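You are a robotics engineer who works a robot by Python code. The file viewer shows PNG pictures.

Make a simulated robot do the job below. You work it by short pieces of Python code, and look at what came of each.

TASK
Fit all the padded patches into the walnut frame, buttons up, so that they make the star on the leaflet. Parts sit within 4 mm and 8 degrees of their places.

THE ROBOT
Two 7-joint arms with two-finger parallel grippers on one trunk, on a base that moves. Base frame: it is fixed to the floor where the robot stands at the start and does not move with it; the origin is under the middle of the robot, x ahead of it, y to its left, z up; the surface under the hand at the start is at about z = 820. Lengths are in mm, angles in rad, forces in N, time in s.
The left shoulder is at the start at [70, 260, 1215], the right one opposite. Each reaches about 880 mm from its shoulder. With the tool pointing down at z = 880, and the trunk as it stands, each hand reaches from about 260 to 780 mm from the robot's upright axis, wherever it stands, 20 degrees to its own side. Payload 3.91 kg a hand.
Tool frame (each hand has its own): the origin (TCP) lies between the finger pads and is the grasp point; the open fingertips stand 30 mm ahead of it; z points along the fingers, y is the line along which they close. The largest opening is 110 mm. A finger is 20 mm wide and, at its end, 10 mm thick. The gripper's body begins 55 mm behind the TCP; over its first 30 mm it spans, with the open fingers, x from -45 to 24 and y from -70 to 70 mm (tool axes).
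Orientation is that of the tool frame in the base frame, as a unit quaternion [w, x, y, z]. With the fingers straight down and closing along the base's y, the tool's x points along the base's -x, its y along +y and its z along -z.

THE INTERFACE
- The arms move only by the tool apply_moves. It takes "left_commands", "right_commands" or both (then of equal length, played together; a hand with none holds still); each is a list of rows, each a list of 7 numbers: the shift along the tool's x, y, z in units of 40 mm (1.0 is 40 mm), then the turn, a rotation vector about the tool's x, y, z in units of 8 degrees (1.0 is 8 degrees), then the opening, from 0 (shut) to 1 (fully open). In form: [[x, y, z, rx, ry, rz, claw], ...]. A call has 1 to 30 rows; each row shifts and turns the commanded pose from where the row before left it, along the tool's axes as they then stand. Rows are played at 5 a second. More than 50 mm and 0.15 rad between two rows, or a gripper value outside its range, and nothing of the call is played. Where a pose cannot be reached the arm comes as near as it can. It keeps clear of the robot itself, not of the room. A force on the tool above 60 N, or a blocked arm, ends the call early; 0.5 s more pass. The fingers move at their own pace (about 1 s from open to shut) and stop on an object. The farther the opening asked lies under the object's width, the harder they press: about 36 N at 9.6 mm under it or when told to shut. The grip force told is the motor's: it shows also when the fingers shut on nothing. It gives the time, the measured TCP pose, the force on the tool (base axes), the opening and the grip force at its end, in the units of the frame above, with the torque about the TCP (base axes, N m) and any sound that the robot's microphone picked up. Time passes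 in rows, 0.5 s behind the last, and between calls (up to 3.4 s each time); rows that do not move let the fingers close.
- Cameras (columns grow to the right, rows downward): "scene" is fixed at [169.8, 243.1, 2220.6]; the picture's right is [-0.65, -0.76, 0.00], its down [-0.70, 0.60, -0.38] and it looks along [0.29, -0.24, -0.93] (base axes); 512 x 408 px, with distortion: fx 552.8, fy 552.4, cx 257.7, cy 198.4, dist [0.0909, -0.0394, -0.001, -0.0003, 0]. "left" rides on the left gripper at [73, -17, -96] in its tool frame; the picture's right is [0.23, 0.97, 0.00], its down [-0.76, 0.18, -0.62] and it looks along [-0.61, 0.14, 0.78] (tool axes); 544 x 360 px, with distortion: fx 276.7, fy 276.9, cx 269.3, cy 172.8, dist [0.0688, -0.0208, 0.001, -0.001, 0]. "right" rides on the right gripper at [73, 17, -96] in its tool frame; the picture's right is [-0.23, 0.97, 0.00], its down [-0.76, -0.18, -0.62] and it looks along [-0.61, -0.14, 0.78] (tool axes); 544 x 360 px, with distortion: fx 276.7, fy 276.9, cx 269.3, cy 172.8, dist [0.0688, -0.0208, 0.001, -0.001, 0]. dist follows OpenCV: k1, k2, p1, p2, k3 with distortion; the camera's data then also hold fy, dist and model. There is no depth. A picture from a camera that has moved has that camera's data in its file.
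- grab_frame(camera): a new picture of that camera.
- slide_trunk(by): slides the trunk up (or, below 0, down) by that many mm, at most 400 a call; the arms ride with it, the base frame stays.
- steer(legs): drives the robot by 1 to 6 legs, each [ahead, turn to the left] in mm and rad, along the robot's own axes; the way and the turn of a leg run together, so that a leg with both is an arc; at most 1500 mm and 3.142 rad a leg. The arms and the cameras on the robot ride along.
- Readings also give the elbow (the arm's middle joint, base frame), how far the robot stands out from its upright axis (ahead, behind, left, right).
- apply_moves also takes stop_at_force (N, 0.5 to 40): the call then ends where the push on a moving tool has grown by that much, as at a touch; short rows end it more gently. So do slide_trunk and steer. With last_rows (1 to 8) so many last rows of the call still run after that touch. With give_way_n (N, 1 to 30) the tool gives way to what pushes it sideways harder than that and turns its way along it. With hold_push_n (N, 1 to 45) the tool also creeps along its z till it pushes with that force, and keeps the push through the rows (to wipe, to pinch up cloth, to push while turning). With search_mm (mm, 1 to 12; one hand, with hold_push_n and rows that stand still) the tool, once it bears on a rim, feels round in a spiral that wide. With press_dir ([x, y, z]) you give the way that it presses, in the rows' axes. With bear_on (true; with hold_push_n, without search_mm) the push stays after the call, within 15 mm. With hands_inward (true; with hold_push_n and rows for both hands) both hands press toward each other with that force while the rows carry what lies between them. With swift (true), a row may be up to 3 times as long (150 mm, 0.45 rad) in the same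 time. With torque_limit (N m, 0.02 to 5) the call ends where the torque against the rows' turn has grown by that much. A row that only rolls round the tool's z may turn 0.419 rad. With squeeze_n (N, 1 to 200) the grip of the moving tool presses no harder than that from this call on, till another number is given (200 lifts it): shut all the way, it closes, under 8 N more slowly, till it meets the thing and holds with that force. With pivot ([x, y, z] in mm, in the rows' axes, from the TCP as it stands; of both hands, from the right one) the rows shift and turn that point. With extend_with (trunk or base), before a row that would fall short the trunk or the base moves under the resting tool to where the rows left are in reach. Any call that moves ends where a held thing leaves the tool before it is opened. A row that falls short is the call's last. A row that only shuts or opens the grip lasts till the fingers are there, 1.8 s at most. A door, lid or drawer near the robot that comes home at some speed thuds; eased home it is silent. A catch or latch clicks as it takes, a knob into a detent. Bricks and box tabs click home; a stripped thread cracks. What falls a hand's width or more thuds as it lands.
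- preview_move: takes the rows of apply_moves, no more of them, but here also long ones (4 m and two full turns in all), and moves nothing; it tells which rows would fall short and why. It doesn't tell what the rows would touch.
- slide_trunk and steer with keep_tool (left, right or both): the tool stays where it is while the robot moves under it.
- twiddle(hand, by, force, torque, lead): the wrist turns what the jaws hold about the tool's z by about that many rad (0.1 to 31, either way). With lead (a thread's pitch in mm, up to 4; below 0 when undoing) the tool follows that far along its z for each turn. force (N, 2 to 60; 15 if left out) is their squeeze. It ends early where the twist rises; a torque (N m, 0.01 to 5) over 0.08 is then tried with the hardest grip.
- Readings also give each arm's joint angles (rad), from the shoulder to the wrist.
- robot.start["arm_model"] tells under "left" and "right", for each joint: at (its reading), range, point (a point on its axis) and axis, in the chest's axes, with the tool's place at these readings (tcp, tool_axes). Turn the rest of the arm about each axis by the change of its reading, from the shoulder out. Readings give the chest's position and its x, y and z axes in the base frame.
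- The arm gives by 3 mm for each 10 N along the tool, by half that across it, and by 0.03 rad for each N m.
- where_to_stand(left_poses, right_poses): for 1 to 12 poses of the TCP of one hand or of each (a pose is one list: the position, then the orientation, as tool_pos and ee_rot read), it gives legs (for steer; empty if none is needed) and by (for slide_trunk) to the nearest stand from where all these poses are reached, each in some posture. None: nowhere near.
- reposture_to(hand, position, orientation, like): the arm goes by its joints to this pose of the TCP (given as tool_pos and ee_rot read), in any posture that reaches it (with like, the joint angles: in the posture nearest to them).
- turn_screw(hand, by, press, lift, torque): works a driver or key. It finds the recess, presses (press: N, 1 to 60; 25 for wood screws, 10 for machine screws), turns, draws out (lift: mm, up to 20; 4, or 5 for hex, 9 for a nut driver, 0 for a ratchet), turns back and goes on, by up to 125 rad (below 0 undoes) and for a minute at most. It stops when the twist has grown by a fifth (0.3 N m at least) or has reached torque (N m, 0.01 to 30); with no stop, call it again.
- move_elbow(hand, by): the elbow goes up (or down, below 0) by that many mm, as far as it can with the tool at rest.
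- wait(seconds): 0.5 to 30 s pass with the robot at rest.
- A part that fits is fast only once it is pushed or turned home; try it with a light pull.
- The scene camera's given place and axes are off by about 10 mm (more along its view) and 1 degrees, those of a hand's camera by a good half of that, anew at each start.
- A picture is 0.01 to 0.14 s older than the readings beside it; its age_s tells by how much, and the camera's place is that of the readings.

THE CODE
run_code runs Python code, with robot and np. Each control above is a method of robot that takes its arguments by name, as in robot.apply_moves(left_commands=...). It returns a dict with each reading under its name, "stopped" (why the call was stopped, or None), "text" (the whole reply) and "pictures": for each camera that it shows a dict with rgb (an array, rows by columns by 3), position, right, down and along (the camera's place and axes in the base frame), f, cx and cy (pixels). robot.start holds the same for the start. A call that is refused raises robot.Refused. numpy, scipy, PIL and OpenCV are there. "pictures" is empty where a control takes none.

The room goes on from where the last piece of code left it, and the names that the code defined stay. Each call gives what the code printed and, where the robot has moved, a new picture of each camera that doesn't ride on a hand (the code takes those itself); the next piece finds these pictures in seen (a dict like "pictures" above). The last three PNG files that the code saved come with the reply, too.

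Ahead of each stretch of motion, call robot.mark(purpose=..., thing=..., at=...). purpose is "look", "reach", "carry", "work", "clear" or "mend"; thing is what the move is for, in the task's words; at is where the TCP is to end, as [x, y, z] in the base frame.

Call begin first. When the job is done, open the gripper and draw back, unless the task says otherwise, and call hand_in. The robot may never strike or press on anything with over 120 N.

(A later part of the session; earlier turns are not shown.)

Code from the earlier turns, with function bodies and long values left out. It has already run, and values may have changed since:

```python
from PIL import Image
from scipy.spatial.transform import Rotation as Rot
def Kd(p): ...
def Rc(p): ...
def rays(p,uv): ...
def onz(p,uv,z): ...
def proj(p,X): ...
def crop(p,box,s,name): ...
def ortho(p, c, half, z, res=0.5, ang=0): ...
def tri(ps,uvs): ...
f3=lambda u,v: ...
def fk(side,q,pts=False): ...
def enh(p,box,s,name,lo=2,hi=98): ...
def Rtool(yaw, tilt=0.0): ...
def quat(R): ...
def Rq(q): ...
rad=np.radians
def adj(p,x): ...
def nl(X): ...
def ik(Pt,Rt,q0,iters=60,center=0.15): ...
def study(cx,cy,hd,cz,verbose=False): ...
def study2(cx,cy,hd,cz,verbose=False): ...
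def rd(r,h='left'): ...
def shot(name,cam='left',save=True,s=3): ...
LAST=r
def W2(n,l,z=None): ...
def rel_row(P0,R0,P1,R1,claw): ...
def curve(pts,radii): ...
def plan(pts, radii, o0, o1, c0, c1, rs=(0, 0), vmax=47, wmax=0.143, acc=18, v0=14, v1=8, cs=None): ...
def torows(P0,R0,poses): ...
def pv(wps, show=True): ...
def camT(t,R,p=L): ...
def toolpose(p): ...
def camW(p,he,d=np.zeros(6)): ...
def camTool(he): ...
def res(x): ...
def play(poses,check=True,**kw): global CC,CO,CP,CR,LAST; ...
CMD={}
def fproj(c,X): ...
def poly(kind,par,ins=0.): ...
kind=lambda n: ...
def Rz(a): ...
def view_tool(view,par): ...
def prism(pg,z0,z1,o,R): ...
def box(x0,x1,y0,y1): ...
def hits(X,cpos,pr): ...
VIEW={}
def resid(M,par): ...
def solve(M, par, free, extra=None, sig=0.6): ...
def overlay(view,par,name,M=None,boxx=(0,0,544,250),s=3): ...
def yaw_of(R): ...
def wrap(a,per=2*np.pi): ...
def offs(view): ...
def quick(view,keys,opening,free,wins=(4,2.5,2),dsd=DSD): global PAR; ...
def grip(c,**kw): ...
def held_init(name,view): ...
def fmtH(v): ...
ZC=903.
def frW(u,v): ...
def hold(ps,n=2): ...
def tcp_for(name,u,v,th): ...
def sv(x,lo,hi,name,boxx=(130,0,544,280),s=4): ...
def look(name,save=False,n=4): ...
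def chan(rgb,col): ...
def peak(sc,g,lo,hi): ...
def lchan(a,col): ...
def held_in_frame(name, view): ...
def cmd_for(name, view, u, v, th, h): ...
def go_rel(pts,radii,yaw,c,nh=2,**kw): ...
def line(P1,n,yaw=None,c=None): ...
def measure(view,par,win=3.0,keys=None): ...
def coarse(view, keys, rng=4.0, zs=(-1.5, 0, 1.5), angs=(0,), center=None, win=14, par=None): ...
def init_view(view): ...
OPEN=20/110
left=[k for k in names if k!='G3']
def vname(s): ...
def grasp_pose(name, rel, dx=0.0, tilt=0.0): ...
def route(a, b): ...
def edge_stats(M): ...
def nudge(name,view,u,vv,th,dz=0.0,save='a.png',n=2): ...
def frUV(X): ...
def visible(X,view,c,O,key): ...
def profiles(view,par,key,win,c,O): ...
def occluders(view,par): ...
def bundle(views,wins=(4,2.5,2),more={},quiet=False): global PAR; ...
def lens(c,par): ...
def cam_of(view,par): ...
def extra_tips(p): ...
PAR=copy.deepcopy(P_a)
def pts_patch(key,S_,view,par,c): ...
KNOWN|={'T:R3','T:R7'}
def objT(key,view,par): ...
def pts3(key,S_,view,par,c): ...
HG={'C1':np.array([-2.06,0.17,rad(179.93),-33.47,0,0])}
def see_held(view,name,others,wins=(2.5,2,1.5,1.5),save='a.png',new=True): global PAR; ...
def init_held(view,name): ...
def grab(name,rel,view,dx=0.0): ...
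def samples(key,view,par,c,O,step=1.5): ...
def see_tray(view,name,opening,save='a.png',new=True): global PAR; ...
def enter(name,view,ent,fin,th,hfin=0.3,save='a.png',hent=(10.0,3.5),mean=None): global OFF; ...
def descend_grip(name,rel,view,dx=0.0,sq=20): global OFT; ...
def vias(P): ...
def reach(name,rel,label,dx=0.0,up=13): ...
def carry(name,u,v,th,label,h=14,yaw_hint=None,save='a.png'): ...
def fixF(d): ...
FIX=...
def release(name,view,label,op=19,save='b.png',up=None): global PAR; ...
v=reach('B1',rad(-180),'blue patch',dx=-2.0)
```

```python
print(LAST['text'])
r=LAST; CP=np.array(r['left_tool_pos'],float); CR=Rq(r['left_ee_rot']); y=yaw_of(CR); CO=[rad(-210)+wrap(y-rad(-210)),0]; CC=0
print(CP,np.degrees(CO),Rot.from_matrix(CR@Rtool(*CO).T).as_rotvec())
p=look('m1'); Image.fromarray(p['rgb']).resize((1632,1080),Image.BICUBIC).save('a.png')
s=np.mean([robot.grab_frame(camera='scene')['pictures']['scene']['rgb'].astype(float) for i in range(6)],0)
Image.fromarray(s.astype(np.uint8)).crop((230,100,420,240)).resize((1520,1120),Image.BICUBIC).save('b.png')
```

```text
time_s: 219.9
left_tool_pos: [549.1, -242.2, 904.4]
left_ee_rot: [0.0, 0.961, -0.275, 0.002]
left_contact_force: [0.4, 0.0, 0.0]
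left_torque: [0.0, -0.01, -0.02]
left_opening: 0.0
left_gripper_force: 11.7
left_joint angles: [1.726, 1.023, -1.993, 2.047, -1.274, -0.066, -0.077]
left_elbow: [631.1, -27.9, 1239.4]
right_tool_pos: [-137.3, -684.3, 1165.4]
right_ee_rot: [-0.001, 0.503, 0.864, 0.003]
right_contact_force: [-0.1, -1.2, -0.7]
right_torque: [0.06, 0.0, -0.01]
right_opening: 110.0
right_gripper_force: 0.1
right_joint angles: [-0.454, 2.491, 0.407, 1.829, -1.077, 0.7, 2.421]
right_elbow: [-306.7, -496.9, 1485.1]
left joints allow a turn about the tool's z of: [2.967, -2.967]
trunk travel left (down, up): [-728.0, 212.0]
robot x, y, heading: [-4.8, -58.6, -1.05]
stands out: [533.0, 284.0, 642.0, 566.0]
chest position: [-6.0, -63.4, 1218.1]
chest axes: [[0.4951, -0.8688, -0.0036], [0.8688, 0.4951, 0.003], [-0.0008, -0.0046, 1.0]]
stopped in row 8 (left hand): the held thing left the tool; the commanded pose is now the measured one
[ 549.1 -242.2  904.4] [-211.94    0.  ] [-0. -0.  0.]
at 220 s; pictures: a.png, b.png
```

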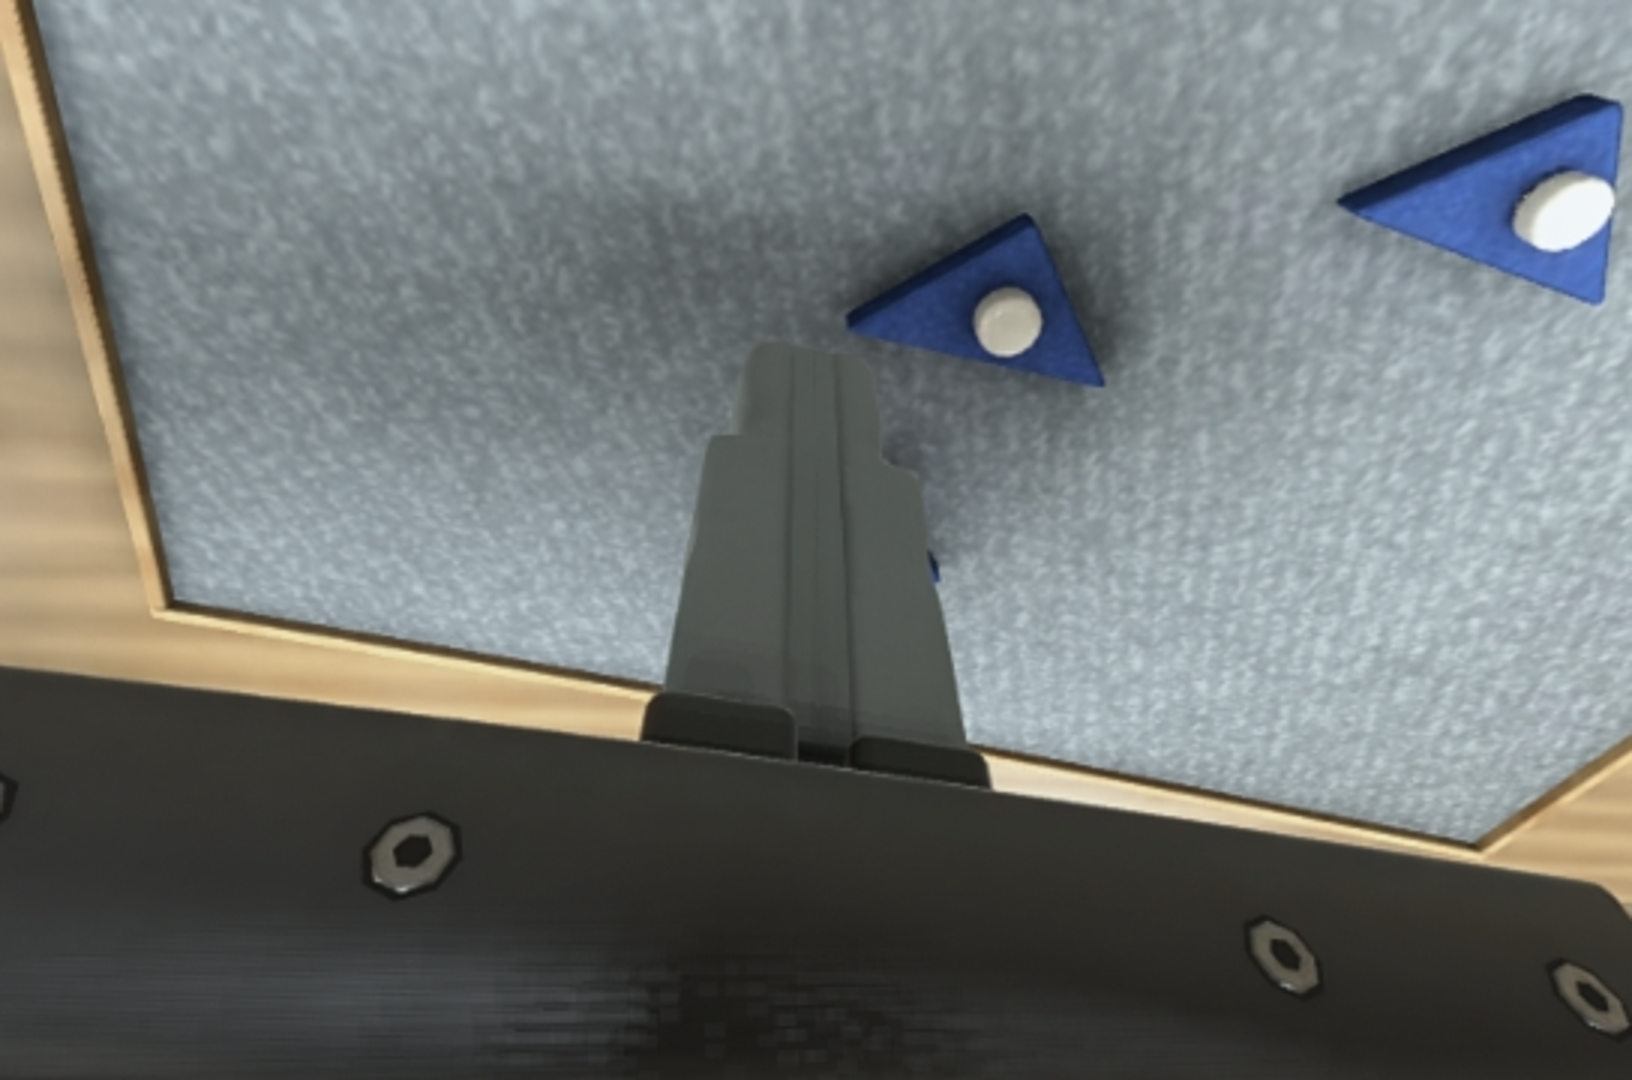

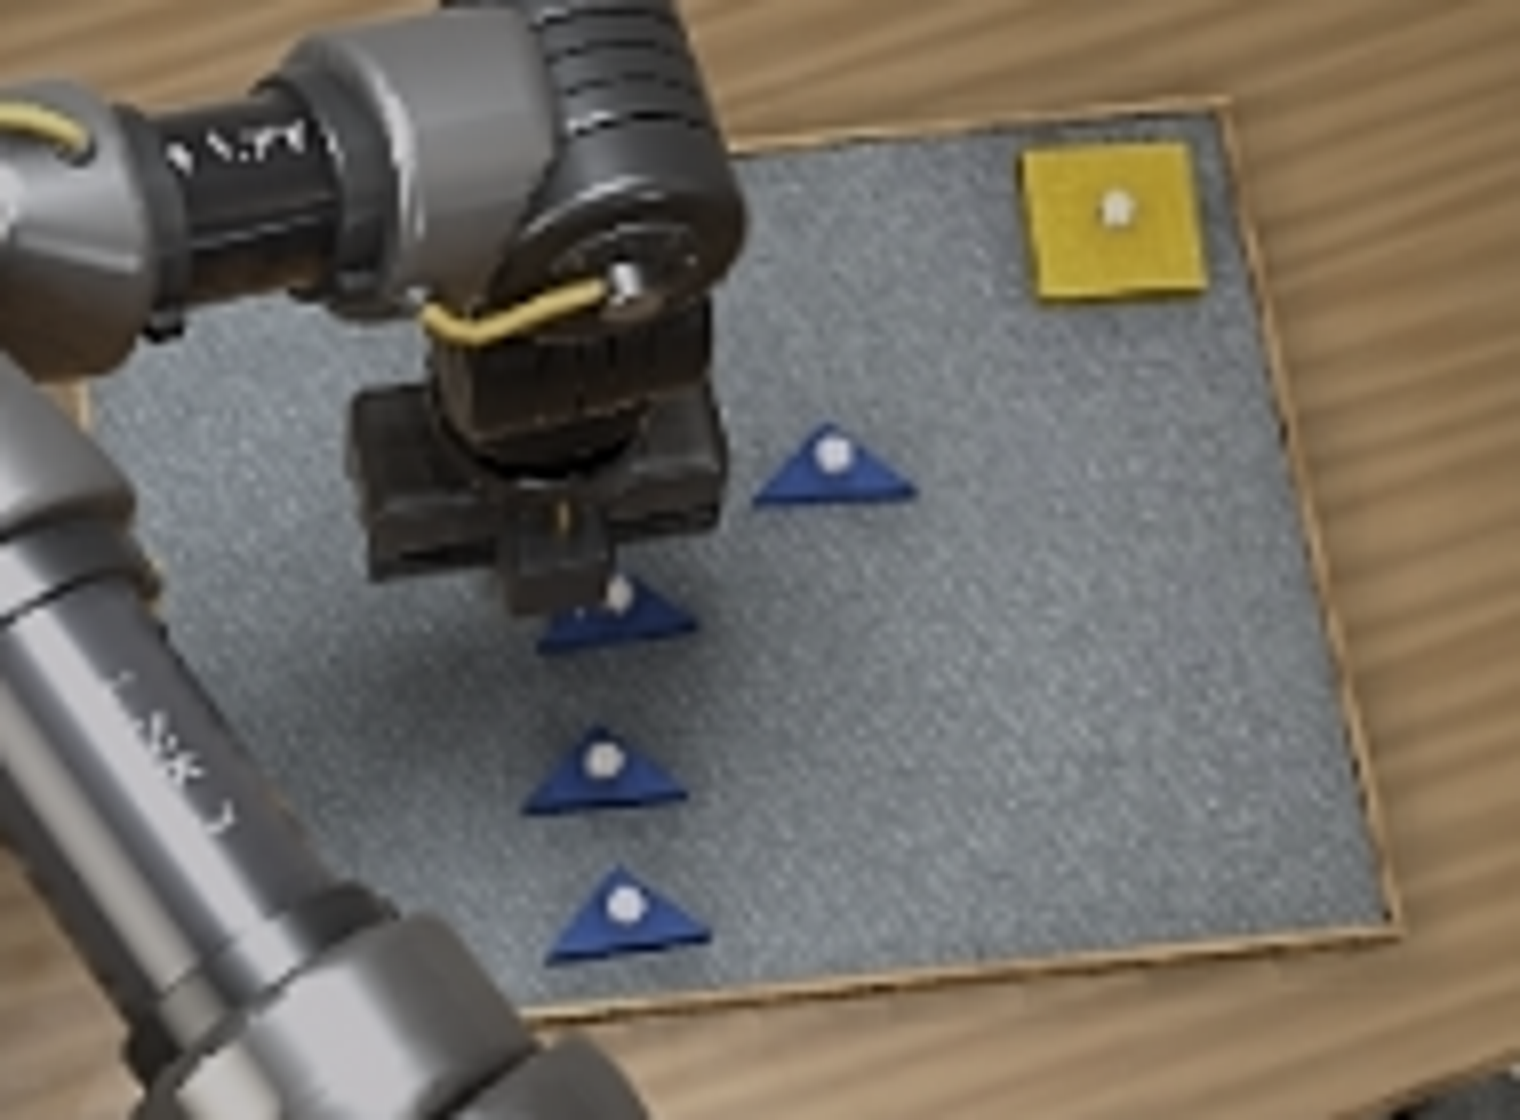

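```python
from scipy.optimize import least_squares
if 'B1' not in left: left.append('B1')
KNOWN.discard('T:B1')
VIEW['m1']=dict(keys=['T:'+k for k in left],open=0); PAR['d:m1']=np.array([1.5,-0.3,-0.5,0,0,0])
c=cam_of('m1',PAR); zt=PAR['ztray'][0]+PAR['t'][0]
def bp(px,z): return least_squares(lambda x: fproj(c,np.array([[x[0],x[1],z]]))[0]-np.array(px),[540,-270]).x
b=bp((1008/3-.33,324/3-.33),zt+7); t1=bp((848/3,322/3),zt); t2=bp((1104/3,385/3),zt)
d=t2-t1; hd=np.arctan2(d[1],d[0])+np.pi/2
print(b,t1,t2,np.linalg.norm(d),np.degrees(hd))
PAR['T:B1']=np.r_[b,wrap(hd)]
CMD['m1']=(CP.copy(),CR.copy(),0)
B0old=PAR['T:B0'].copy()
see_tray('m1','B1',0,new=False); print(PAR['T:B1']*[1,1,57.3],(PAR['T:B0']-B0old)*[1,1,57.3])
```

```text
[ 539.27 -281.05] [ 546.07 -252.47] [ 515.5 -297.8] 54.670216145025755 -33.994189850621105
m1 rms 0.19 n 120 top in hand [ -7.55  38.47 -67.86] rel -179.1 offs [ 1.57  0.34 -2.42] moved [-2.1   2.4   1.21] loose {'T:B2', 'T:B1'}
[ 537.18 -278.66  -32.79] [-0.11 -0.75  0.07]
at 220 s; pictures: a.png
```

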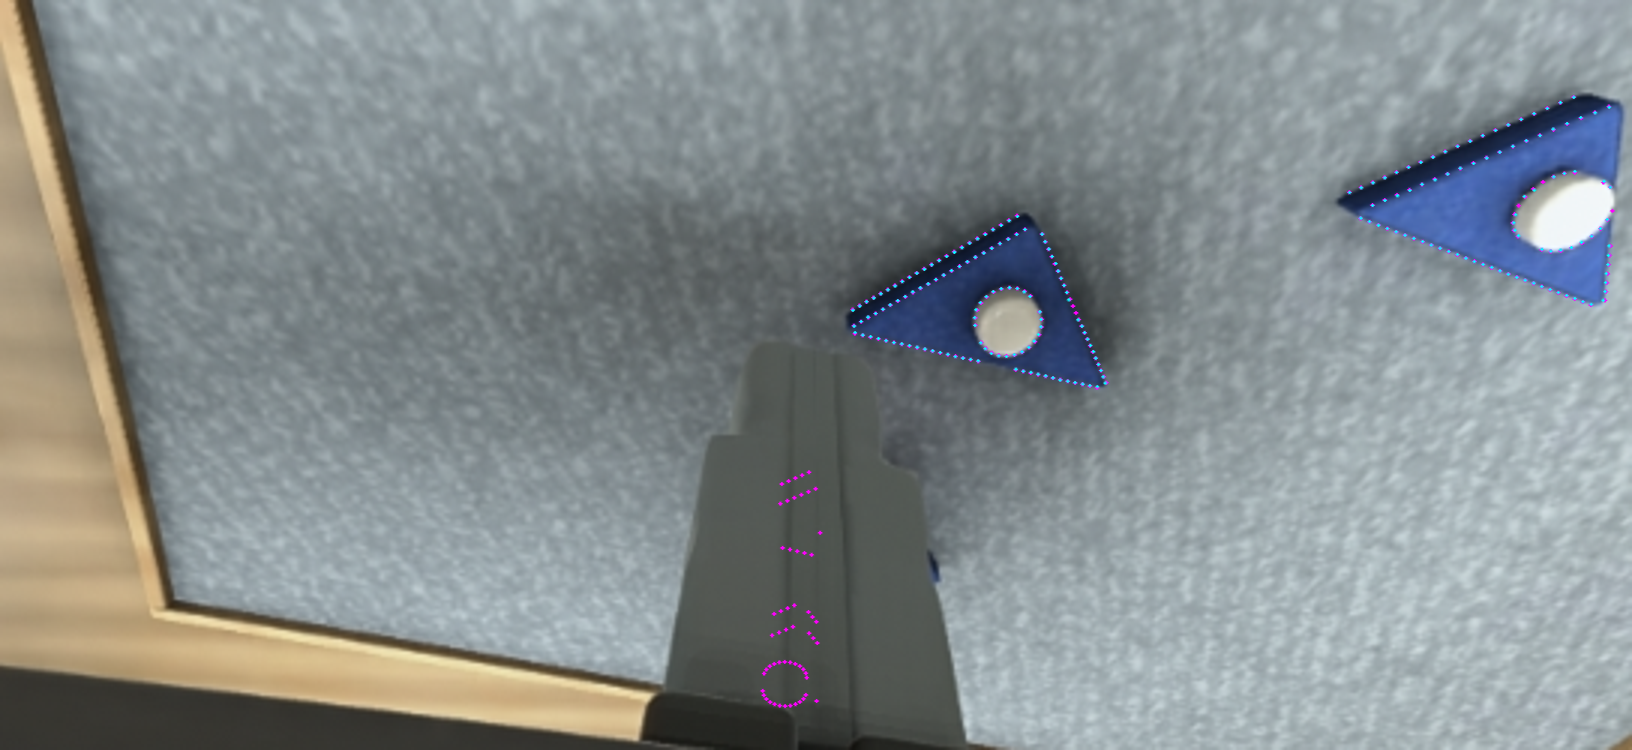

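```python
ZTIP=33.4; OFT=np.array([4.0,0.4,-1.0])
P1,yaw=grasp_pose('B1',rad(-180),-2.0); Pc=P1-OFT; yaw=CO[0]+wrap(yaw-CO[0])
robot.mark(purpose='mend',thing='blue patch',at=[float(x) for x in P1])
ps=hold(plan([CP,np.r_[Pc[:2],CP[2]-6],Pc+[0,0,13]],[12],CO,[yaw,0],OPEN,OPEN,v0=8),1)
r=play(ps); v=vname('h'); see_tray(v,'B1',20)
```

```text
t 221.4 rows 4 stop None cmd [ 531.49 -277.98  881.53] err [1.31 3.08 0.47] rot_err(mrad) [-6.32 -0.23 -5.48] F [0.1, 0.1, -0.4] open 20.0 grip 0.1 q [1.672, 0.901, -2.011, 1.97, -1.211, -0.082, -0.052]
h200 rms 0.15 n 89 top in hand [ -4.31  -1.49 -46.75] rel -179.9 offs [ 1.33  1.39 -0.66] moved [ 0.14  0.76 -0.16] loose set()
at 221 s; pictures: scene, a.png
```

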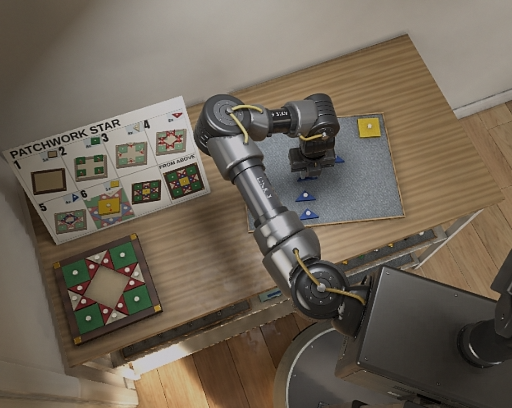

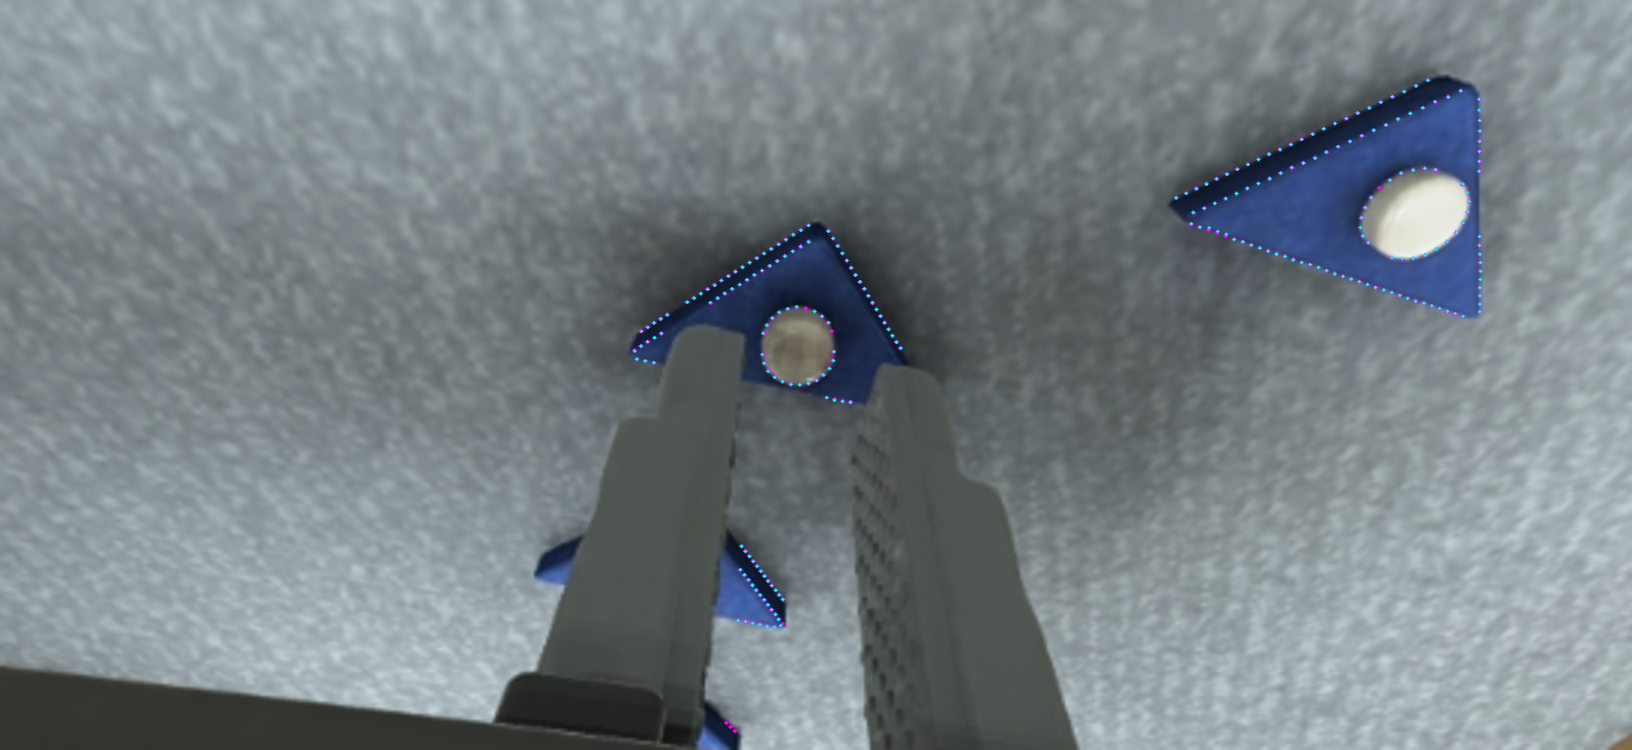

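```python
SQ=26
def grab(name,rel,view,dx=0.0):
    descend_grip(name,rel,view,dx=dx,sq=SQ); HG[name]=PAR['H:'+name].copy()
grab('B1',rad(-180),v,dx=-1.5)
```

```text
t 222.2 rows 3 stop None cmd [ 534.73 -278.48  868.16] err [ 1.47  5.08 -0.46] rot_err(mrad) [-1.92  0.57 -3.62] F [-0.3, 1.1, 0.1] open 20.0 grip 0.2 q [1.641, 0.897, -2.014, 1.939, -1.189, -0.098, -0.08]
g201 rms 0.15 n 42 top in hand [ -0.3    0.03 -34.26] rel -180.0 offs [2.2  1.12 0.23] moved [-0.06  0.23  0.03] loose {'T:B2'}
t 223.0 rows 1 stop None cmd [ 534.73 -278.48  868.16] err [ 1.57  4.98 -0.36] rot_err(mrad) [-1.92  0.57 -3.62] F [0.5, 0.6, 0.5] open 10.4 grip 25.0 q [1.641, 0.897, -2.014, 1.937, -1.189, -0.098, -0.08]
c202 rms 0.16 H [ -0.03   0.18 180.11 -34.03   0.29  -0.15]
at 223 s; pictures: scene, b.png
```

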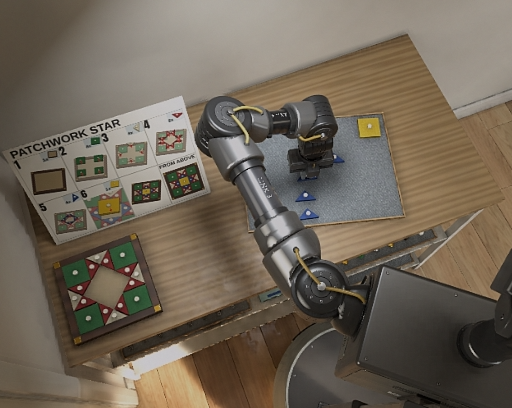

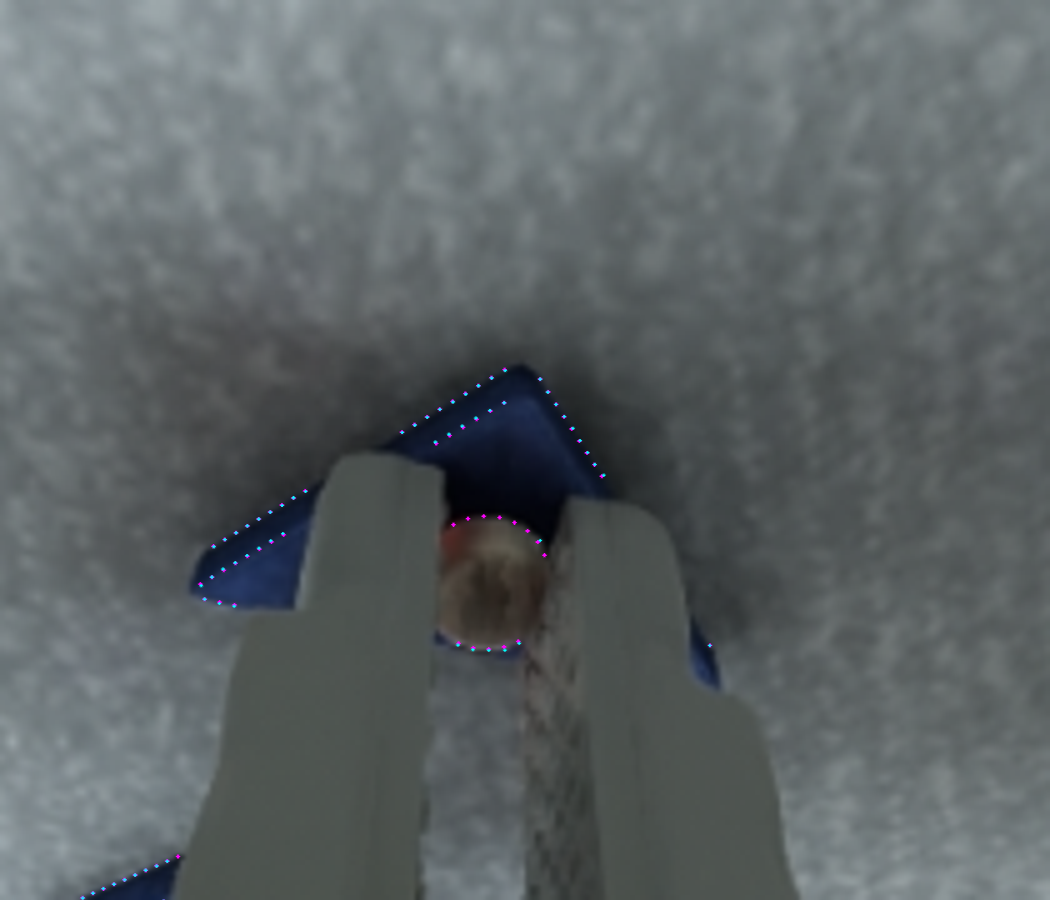

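```python
CP=CP+[-1.5,2.5,0]; CO=[CO[0]-0.008,CO[1]]; CR=Rtool(*CO)
OFF=np.array([2.3,1.2,-1.0])
v=carry('B1',38.5,0.0,0.0,'blue patch',h=16,yaw_hint=rad(-200)); fixF(FIX)
```

```text
t 226.9 rows 18 stop None cmd [683.45 293.6  890.65] err [-0.25  2.8  -3.75] rot_err(mrad) [-4.29 -1.28  3.63] F [0.6, 0.7, -0.5] open 10.5 grip 22.2 q [1.285, 2.107, -1.854, 1.454, -1.054, 0.206, -1.48]
p203 rms 0.23 H [ -0.     0.19 179.93 -34.     0.2   -0.13] | in frame [37.77  0.23] th 0.14 h 12.77 | d [ 2.74 -0.39  0.09  0.06  0.23 -0.31] offs [ 1.63  1.74 -4.26]
   shifted to {'G1': [-61.09, 60.69, 0.24]}
at 227 s; pictures: scene, a.png
```

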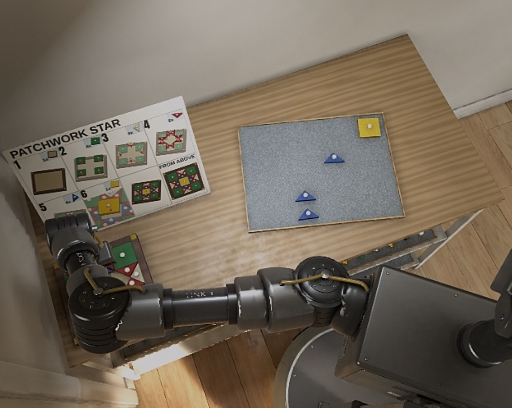

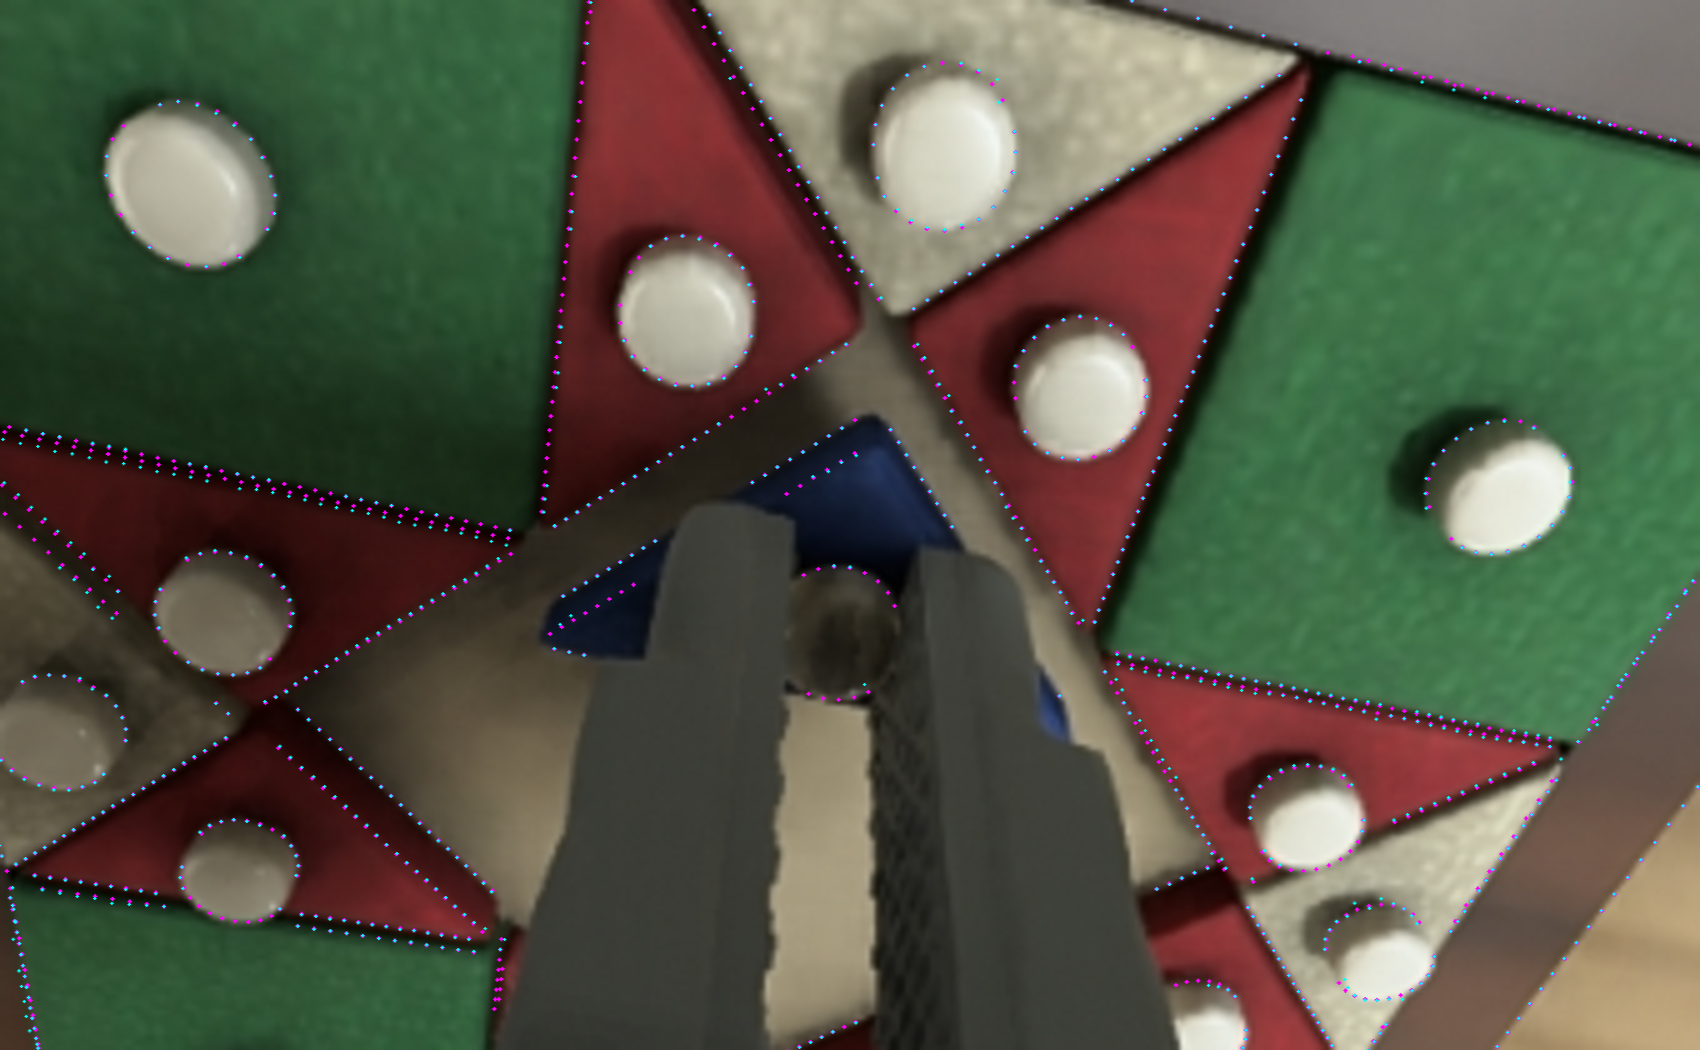

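```python
CP=CP+[0,0,-3.0]; CR=Rot.from_rotvec([-0.0045,0.0015,0]).as_matrix()@CR
CMD[v]=(CP.copy(),CR.copy(),CMD[v][2]); print(offs(v))
v=enter('B1',v,(39.0,0.1),(43.2,0.1),0.0,hfin=0.5,hent=(9.0,3.5),mean=(2.3,1.6,-0.5)); fixF(FIX)
```

```text
(array([ 1.63,  1.74, -1.26]), np.float64(0.0056796081620791306))
t 228.3 rows 6 stop None cmd [688.19 291.69 875.  ] err [ 0.11  2.21 -0.4 ] rot_err(mrad) [ 3.25 -4.63  4.1 ] F [-0.6, 0.0, 0.6] open 10.5 grip 21.8 q [1.304, 2.082, -1.899, 1.438, -1.023, 0.195, -1.47]
   torque [0.01, -0.02, 0.0]
e204 rms 0.24 H [ -0.     0.22 181.27 -34.08  -0.01   0.09] | in frame [43.56 -0.91] th 1.41 h -0.28 | d [ 3.67  0.67 -0.13  0.77 -0.6   0.72] offs [ 1.95  0.52 -1.58]
   shifted to {'C2': [-1.01, 78.47, -90.17]}
at 228 s; pictures: scene, a.png
```

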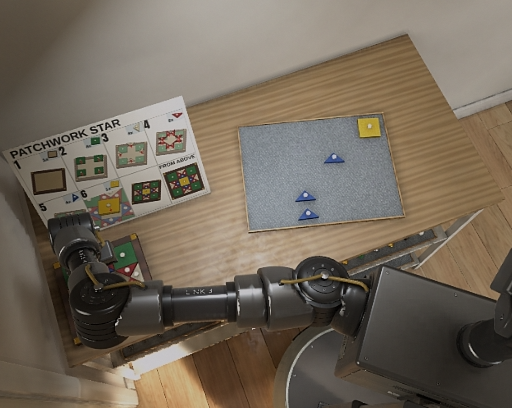

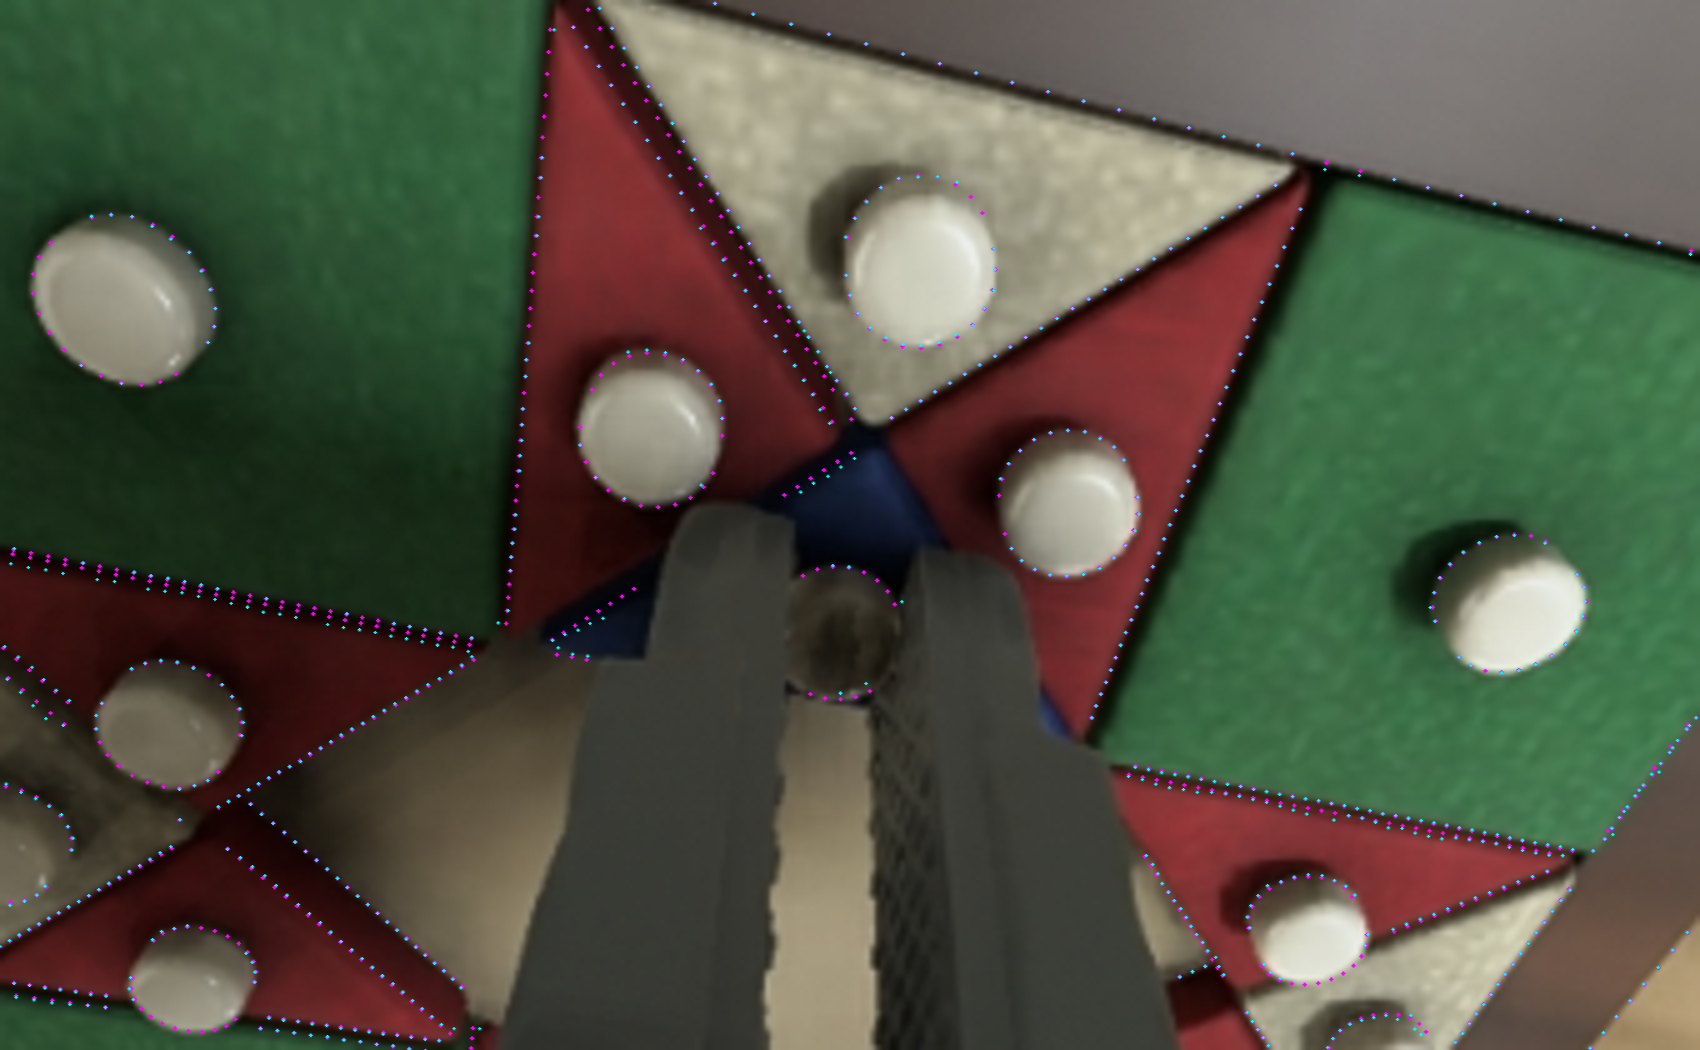

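```python
OFF=offs(v)[0]; PAR['H:B1'][2]=rad(180)
def reach(name,rel,label,dx=0.0,up=13):
    P1,yaw=grasp_pose(name,rel,dx); Pc=P1-OFT; W=vias(P1)
    robot.mark(purpose='reach',thing=label,at=[float(x) for x in P1])
    pts=[CP,np.r_[CP[:2],ZC-3]]+[np.r_[w,ZC-3] for w in W]+[np.r_[Pc[:2],ZC-3],Pc+[0,0,up]]
    ps=hold(plan(pts,[12]+[120]*len(W)+[20],CO,[yaw,0],CC,OPEN,rs=(20,10),v0=6,cs=(25,25.1)),1)
    r=play(ps); view=vname('h'); see_tray(view,name,20); return view
v=release('B1',v,'blue patch',op=16.8)
OFT=np.array([4.0,0.0,-0.5])
v=reach('B2',rad(-90),'blue patch',dx=0.0)
```

```text
t 229.1 rows 1 stop None cmd [688.19 291.69 875.  ] err [ 0.21  2.21 -0.4 ] rot_err(mrad) [ 2.9 -6.6  4.1] F [0.9, 0.5, 0.3] open 16.3 grip 0.0 q [1.304, 2.082, -1.899, 1.436, -1.023, 0.195, -1.47]
r205 rms 0.24 top in hand z -33.42 {'G2': [60.51, -60.73, -0.33], 'G1': [-60.97, 60.65, 0.3], 'G0': [60.54, 60.7, 0.15], 'C0': [78.12, -0.03, 180.05], 'C2': [-1.02, 78.41, -90.2], 'C3': [0.2, -78.24, 89.85], 'R0': [18.54, 60.57, 179.71], 'R6': [-17.32, 60.27, 0.45], 'R3': [59.76, 18.81, -89.76], 'R2': [61.22, -18.02, 90.07], 'R4': [-60.71, -18.56, 90.23], 'R1': [18.04, -60.0, 179.93], 'B1': [43.92, -0.71, 0.14]}
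t 232.8 rows 17 stop None cmd [ 491.59 -233.55  881.03] err [ 2.91  1.15 -2.13] rot_err(mrad) [-0.9  -2.68  0.85] F [0.2, -0.3, 0.5] open 20.3 grip 0.0 q [1.635, 0.948, -1.977, 2.187, -1.258, -0.176, 1.614]
h206 rms 0.15 n 73 top in hand [ -0.63  -0.06 -44.89] rel -90.4 offs [ 3.42 -0.31 -2.02] moved [-0.05  0.23  0.49] loose set()
at 233 s; pictures: scene, b.png, a.png
```

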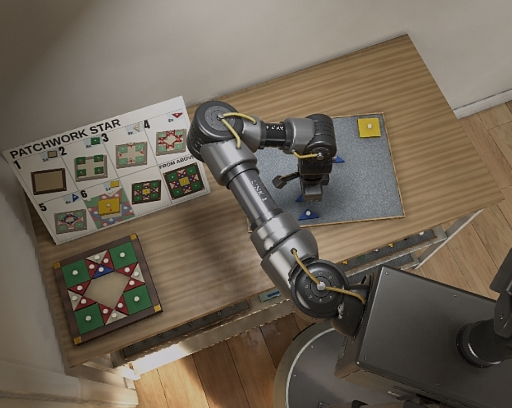

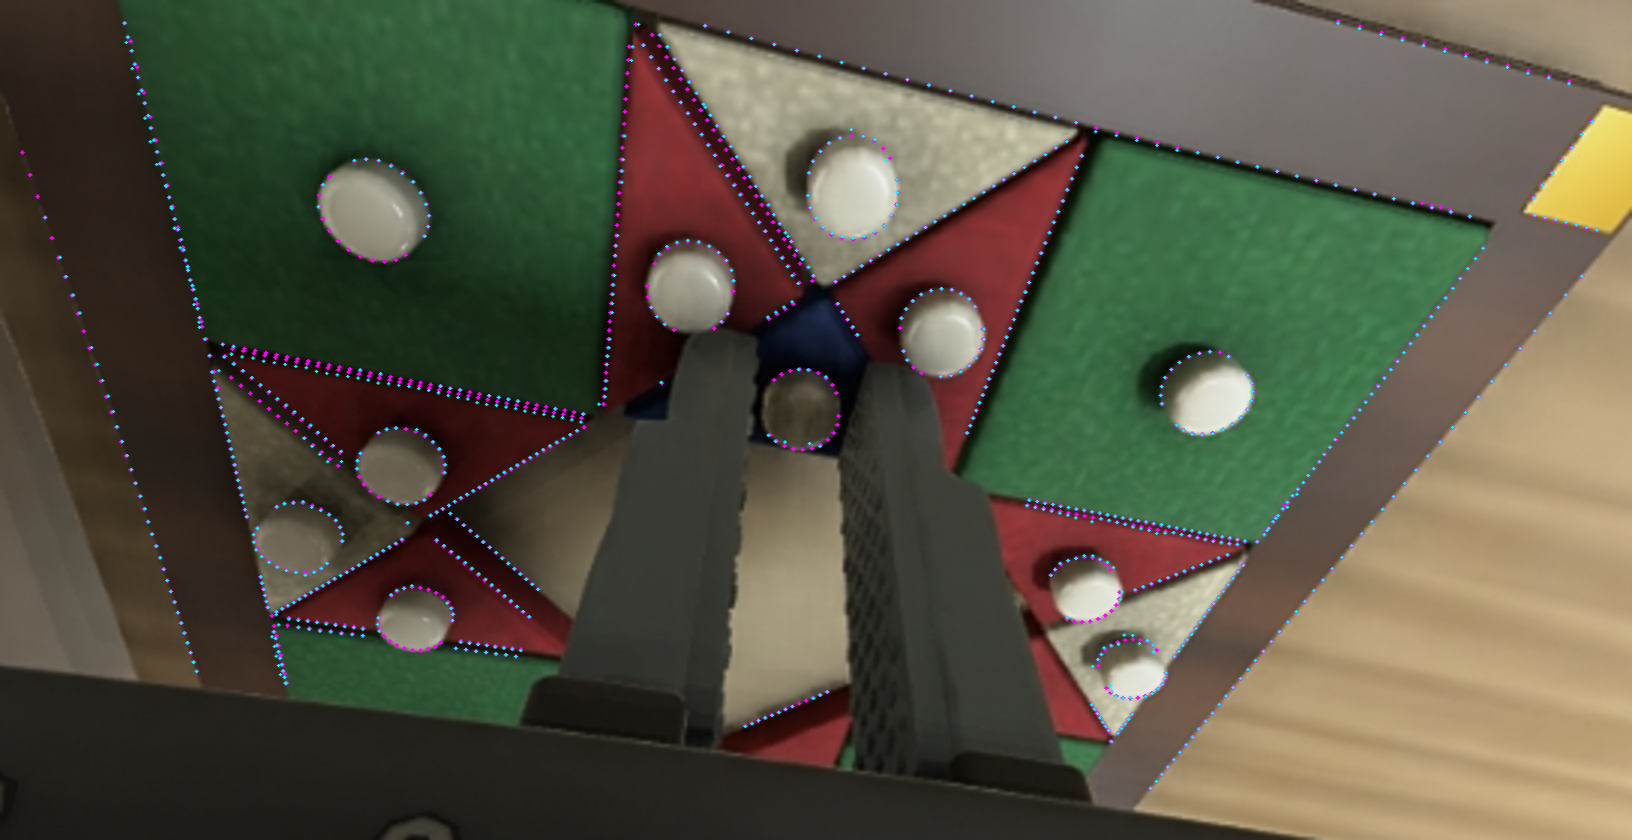

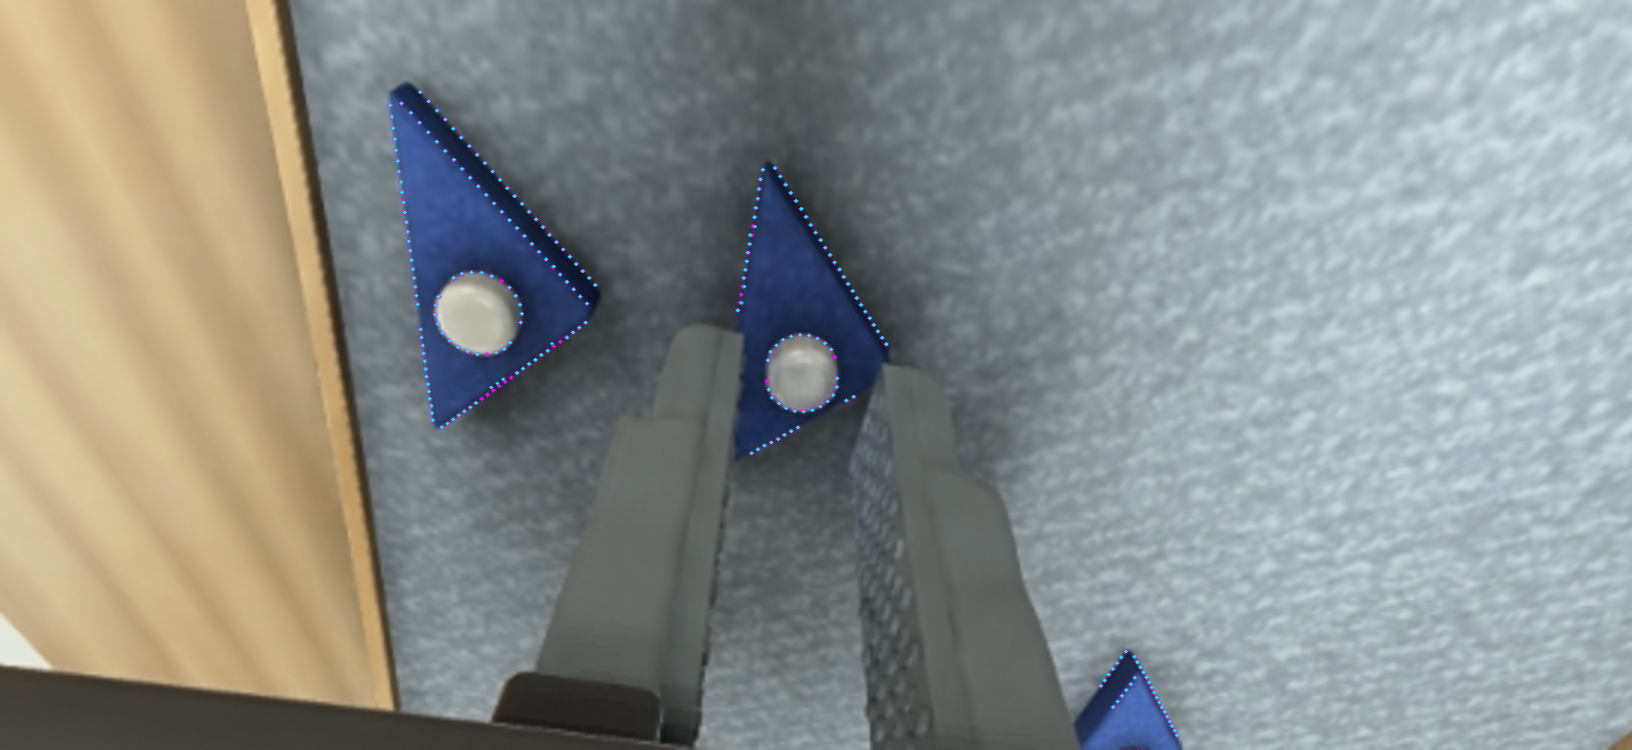

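```python
FIX['B1']=(43.7,-0.8,0.1); FIX['R1']=(18.1,-60.05,179.8); FIX['R7']=(-17.6,-61.05,-0.3); FIX['G2']=(60.3,-60.65,-0.15); fixF(FIX)
grab('B2',rad(-90),v,dx=0.0)
OFF=np.array([2.2,1.0,-1.3])
v=carry('B2',-0.3,-38.8,-np.pi/2,'blue patch',h=15,yaw_hint=rad(-200)); fixF(FIX)
```

```text
t 233.6 rows 2 stop None cmd [ 492.12 -233.01  868.83] err [ 0.98  1.61 -0.53] rot_err(mrad) [ 0.01 -4.47  3.6 ] F [-0.1, -0.4, -0.1] open 20.3 grip 0.1 q [1.606, 0.946, -1.983, 2.169, -1.241, -0.201, 1.606]
g207 rms 0.18 n 59 top in hand [  0.12   0.62 -33.53] rel -89.8 offs [ 2.66  0.2  -1.18] moved [-0.13  0.02  0.1 ] loose set()
t 234.6 rows 1 stop None cmd [ 492.12 -233.01  868.83] err [ 1.18  1.41 -0.73] rot_err(mrad) [ 0.01 -4.47  3.6 ] F [-0.7, 0.2, 0.3] open 10.3 grip 24.1 q [1.604, 0.946, -1.981, 2.168, -1.241, -0.199, 1.604]
c208 rms 0.16 H [  0.06   0.07  89.88 -33.34  -0.1    0.38]
t 238.5 rows 17 stop None cmd [633.99 270.2  889.26] err [-0.79  0.3  -1.16] rot_err(mrad) [-2.65 -3.6   3.8 ] F [0.2, -1.2, 0.1] open 10.3 grip 23.2 q [1.243, 2.204, -1.85, 1.735, -1.0, 0.103, -1.321]
p209 rms 0.19 H [  0.17   0.08  89.93 -33.39  -0.06   0.03] | in frame [ -0.21 -40.5 ] th -89.61 h 15.21 | d [ 2.82 -1.13 -0.65 -0.76  0.81 -0.51] offs [ 1.73 -0.63 -1.05]
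at 239 s; pictures: scene, b.png, a.png
```

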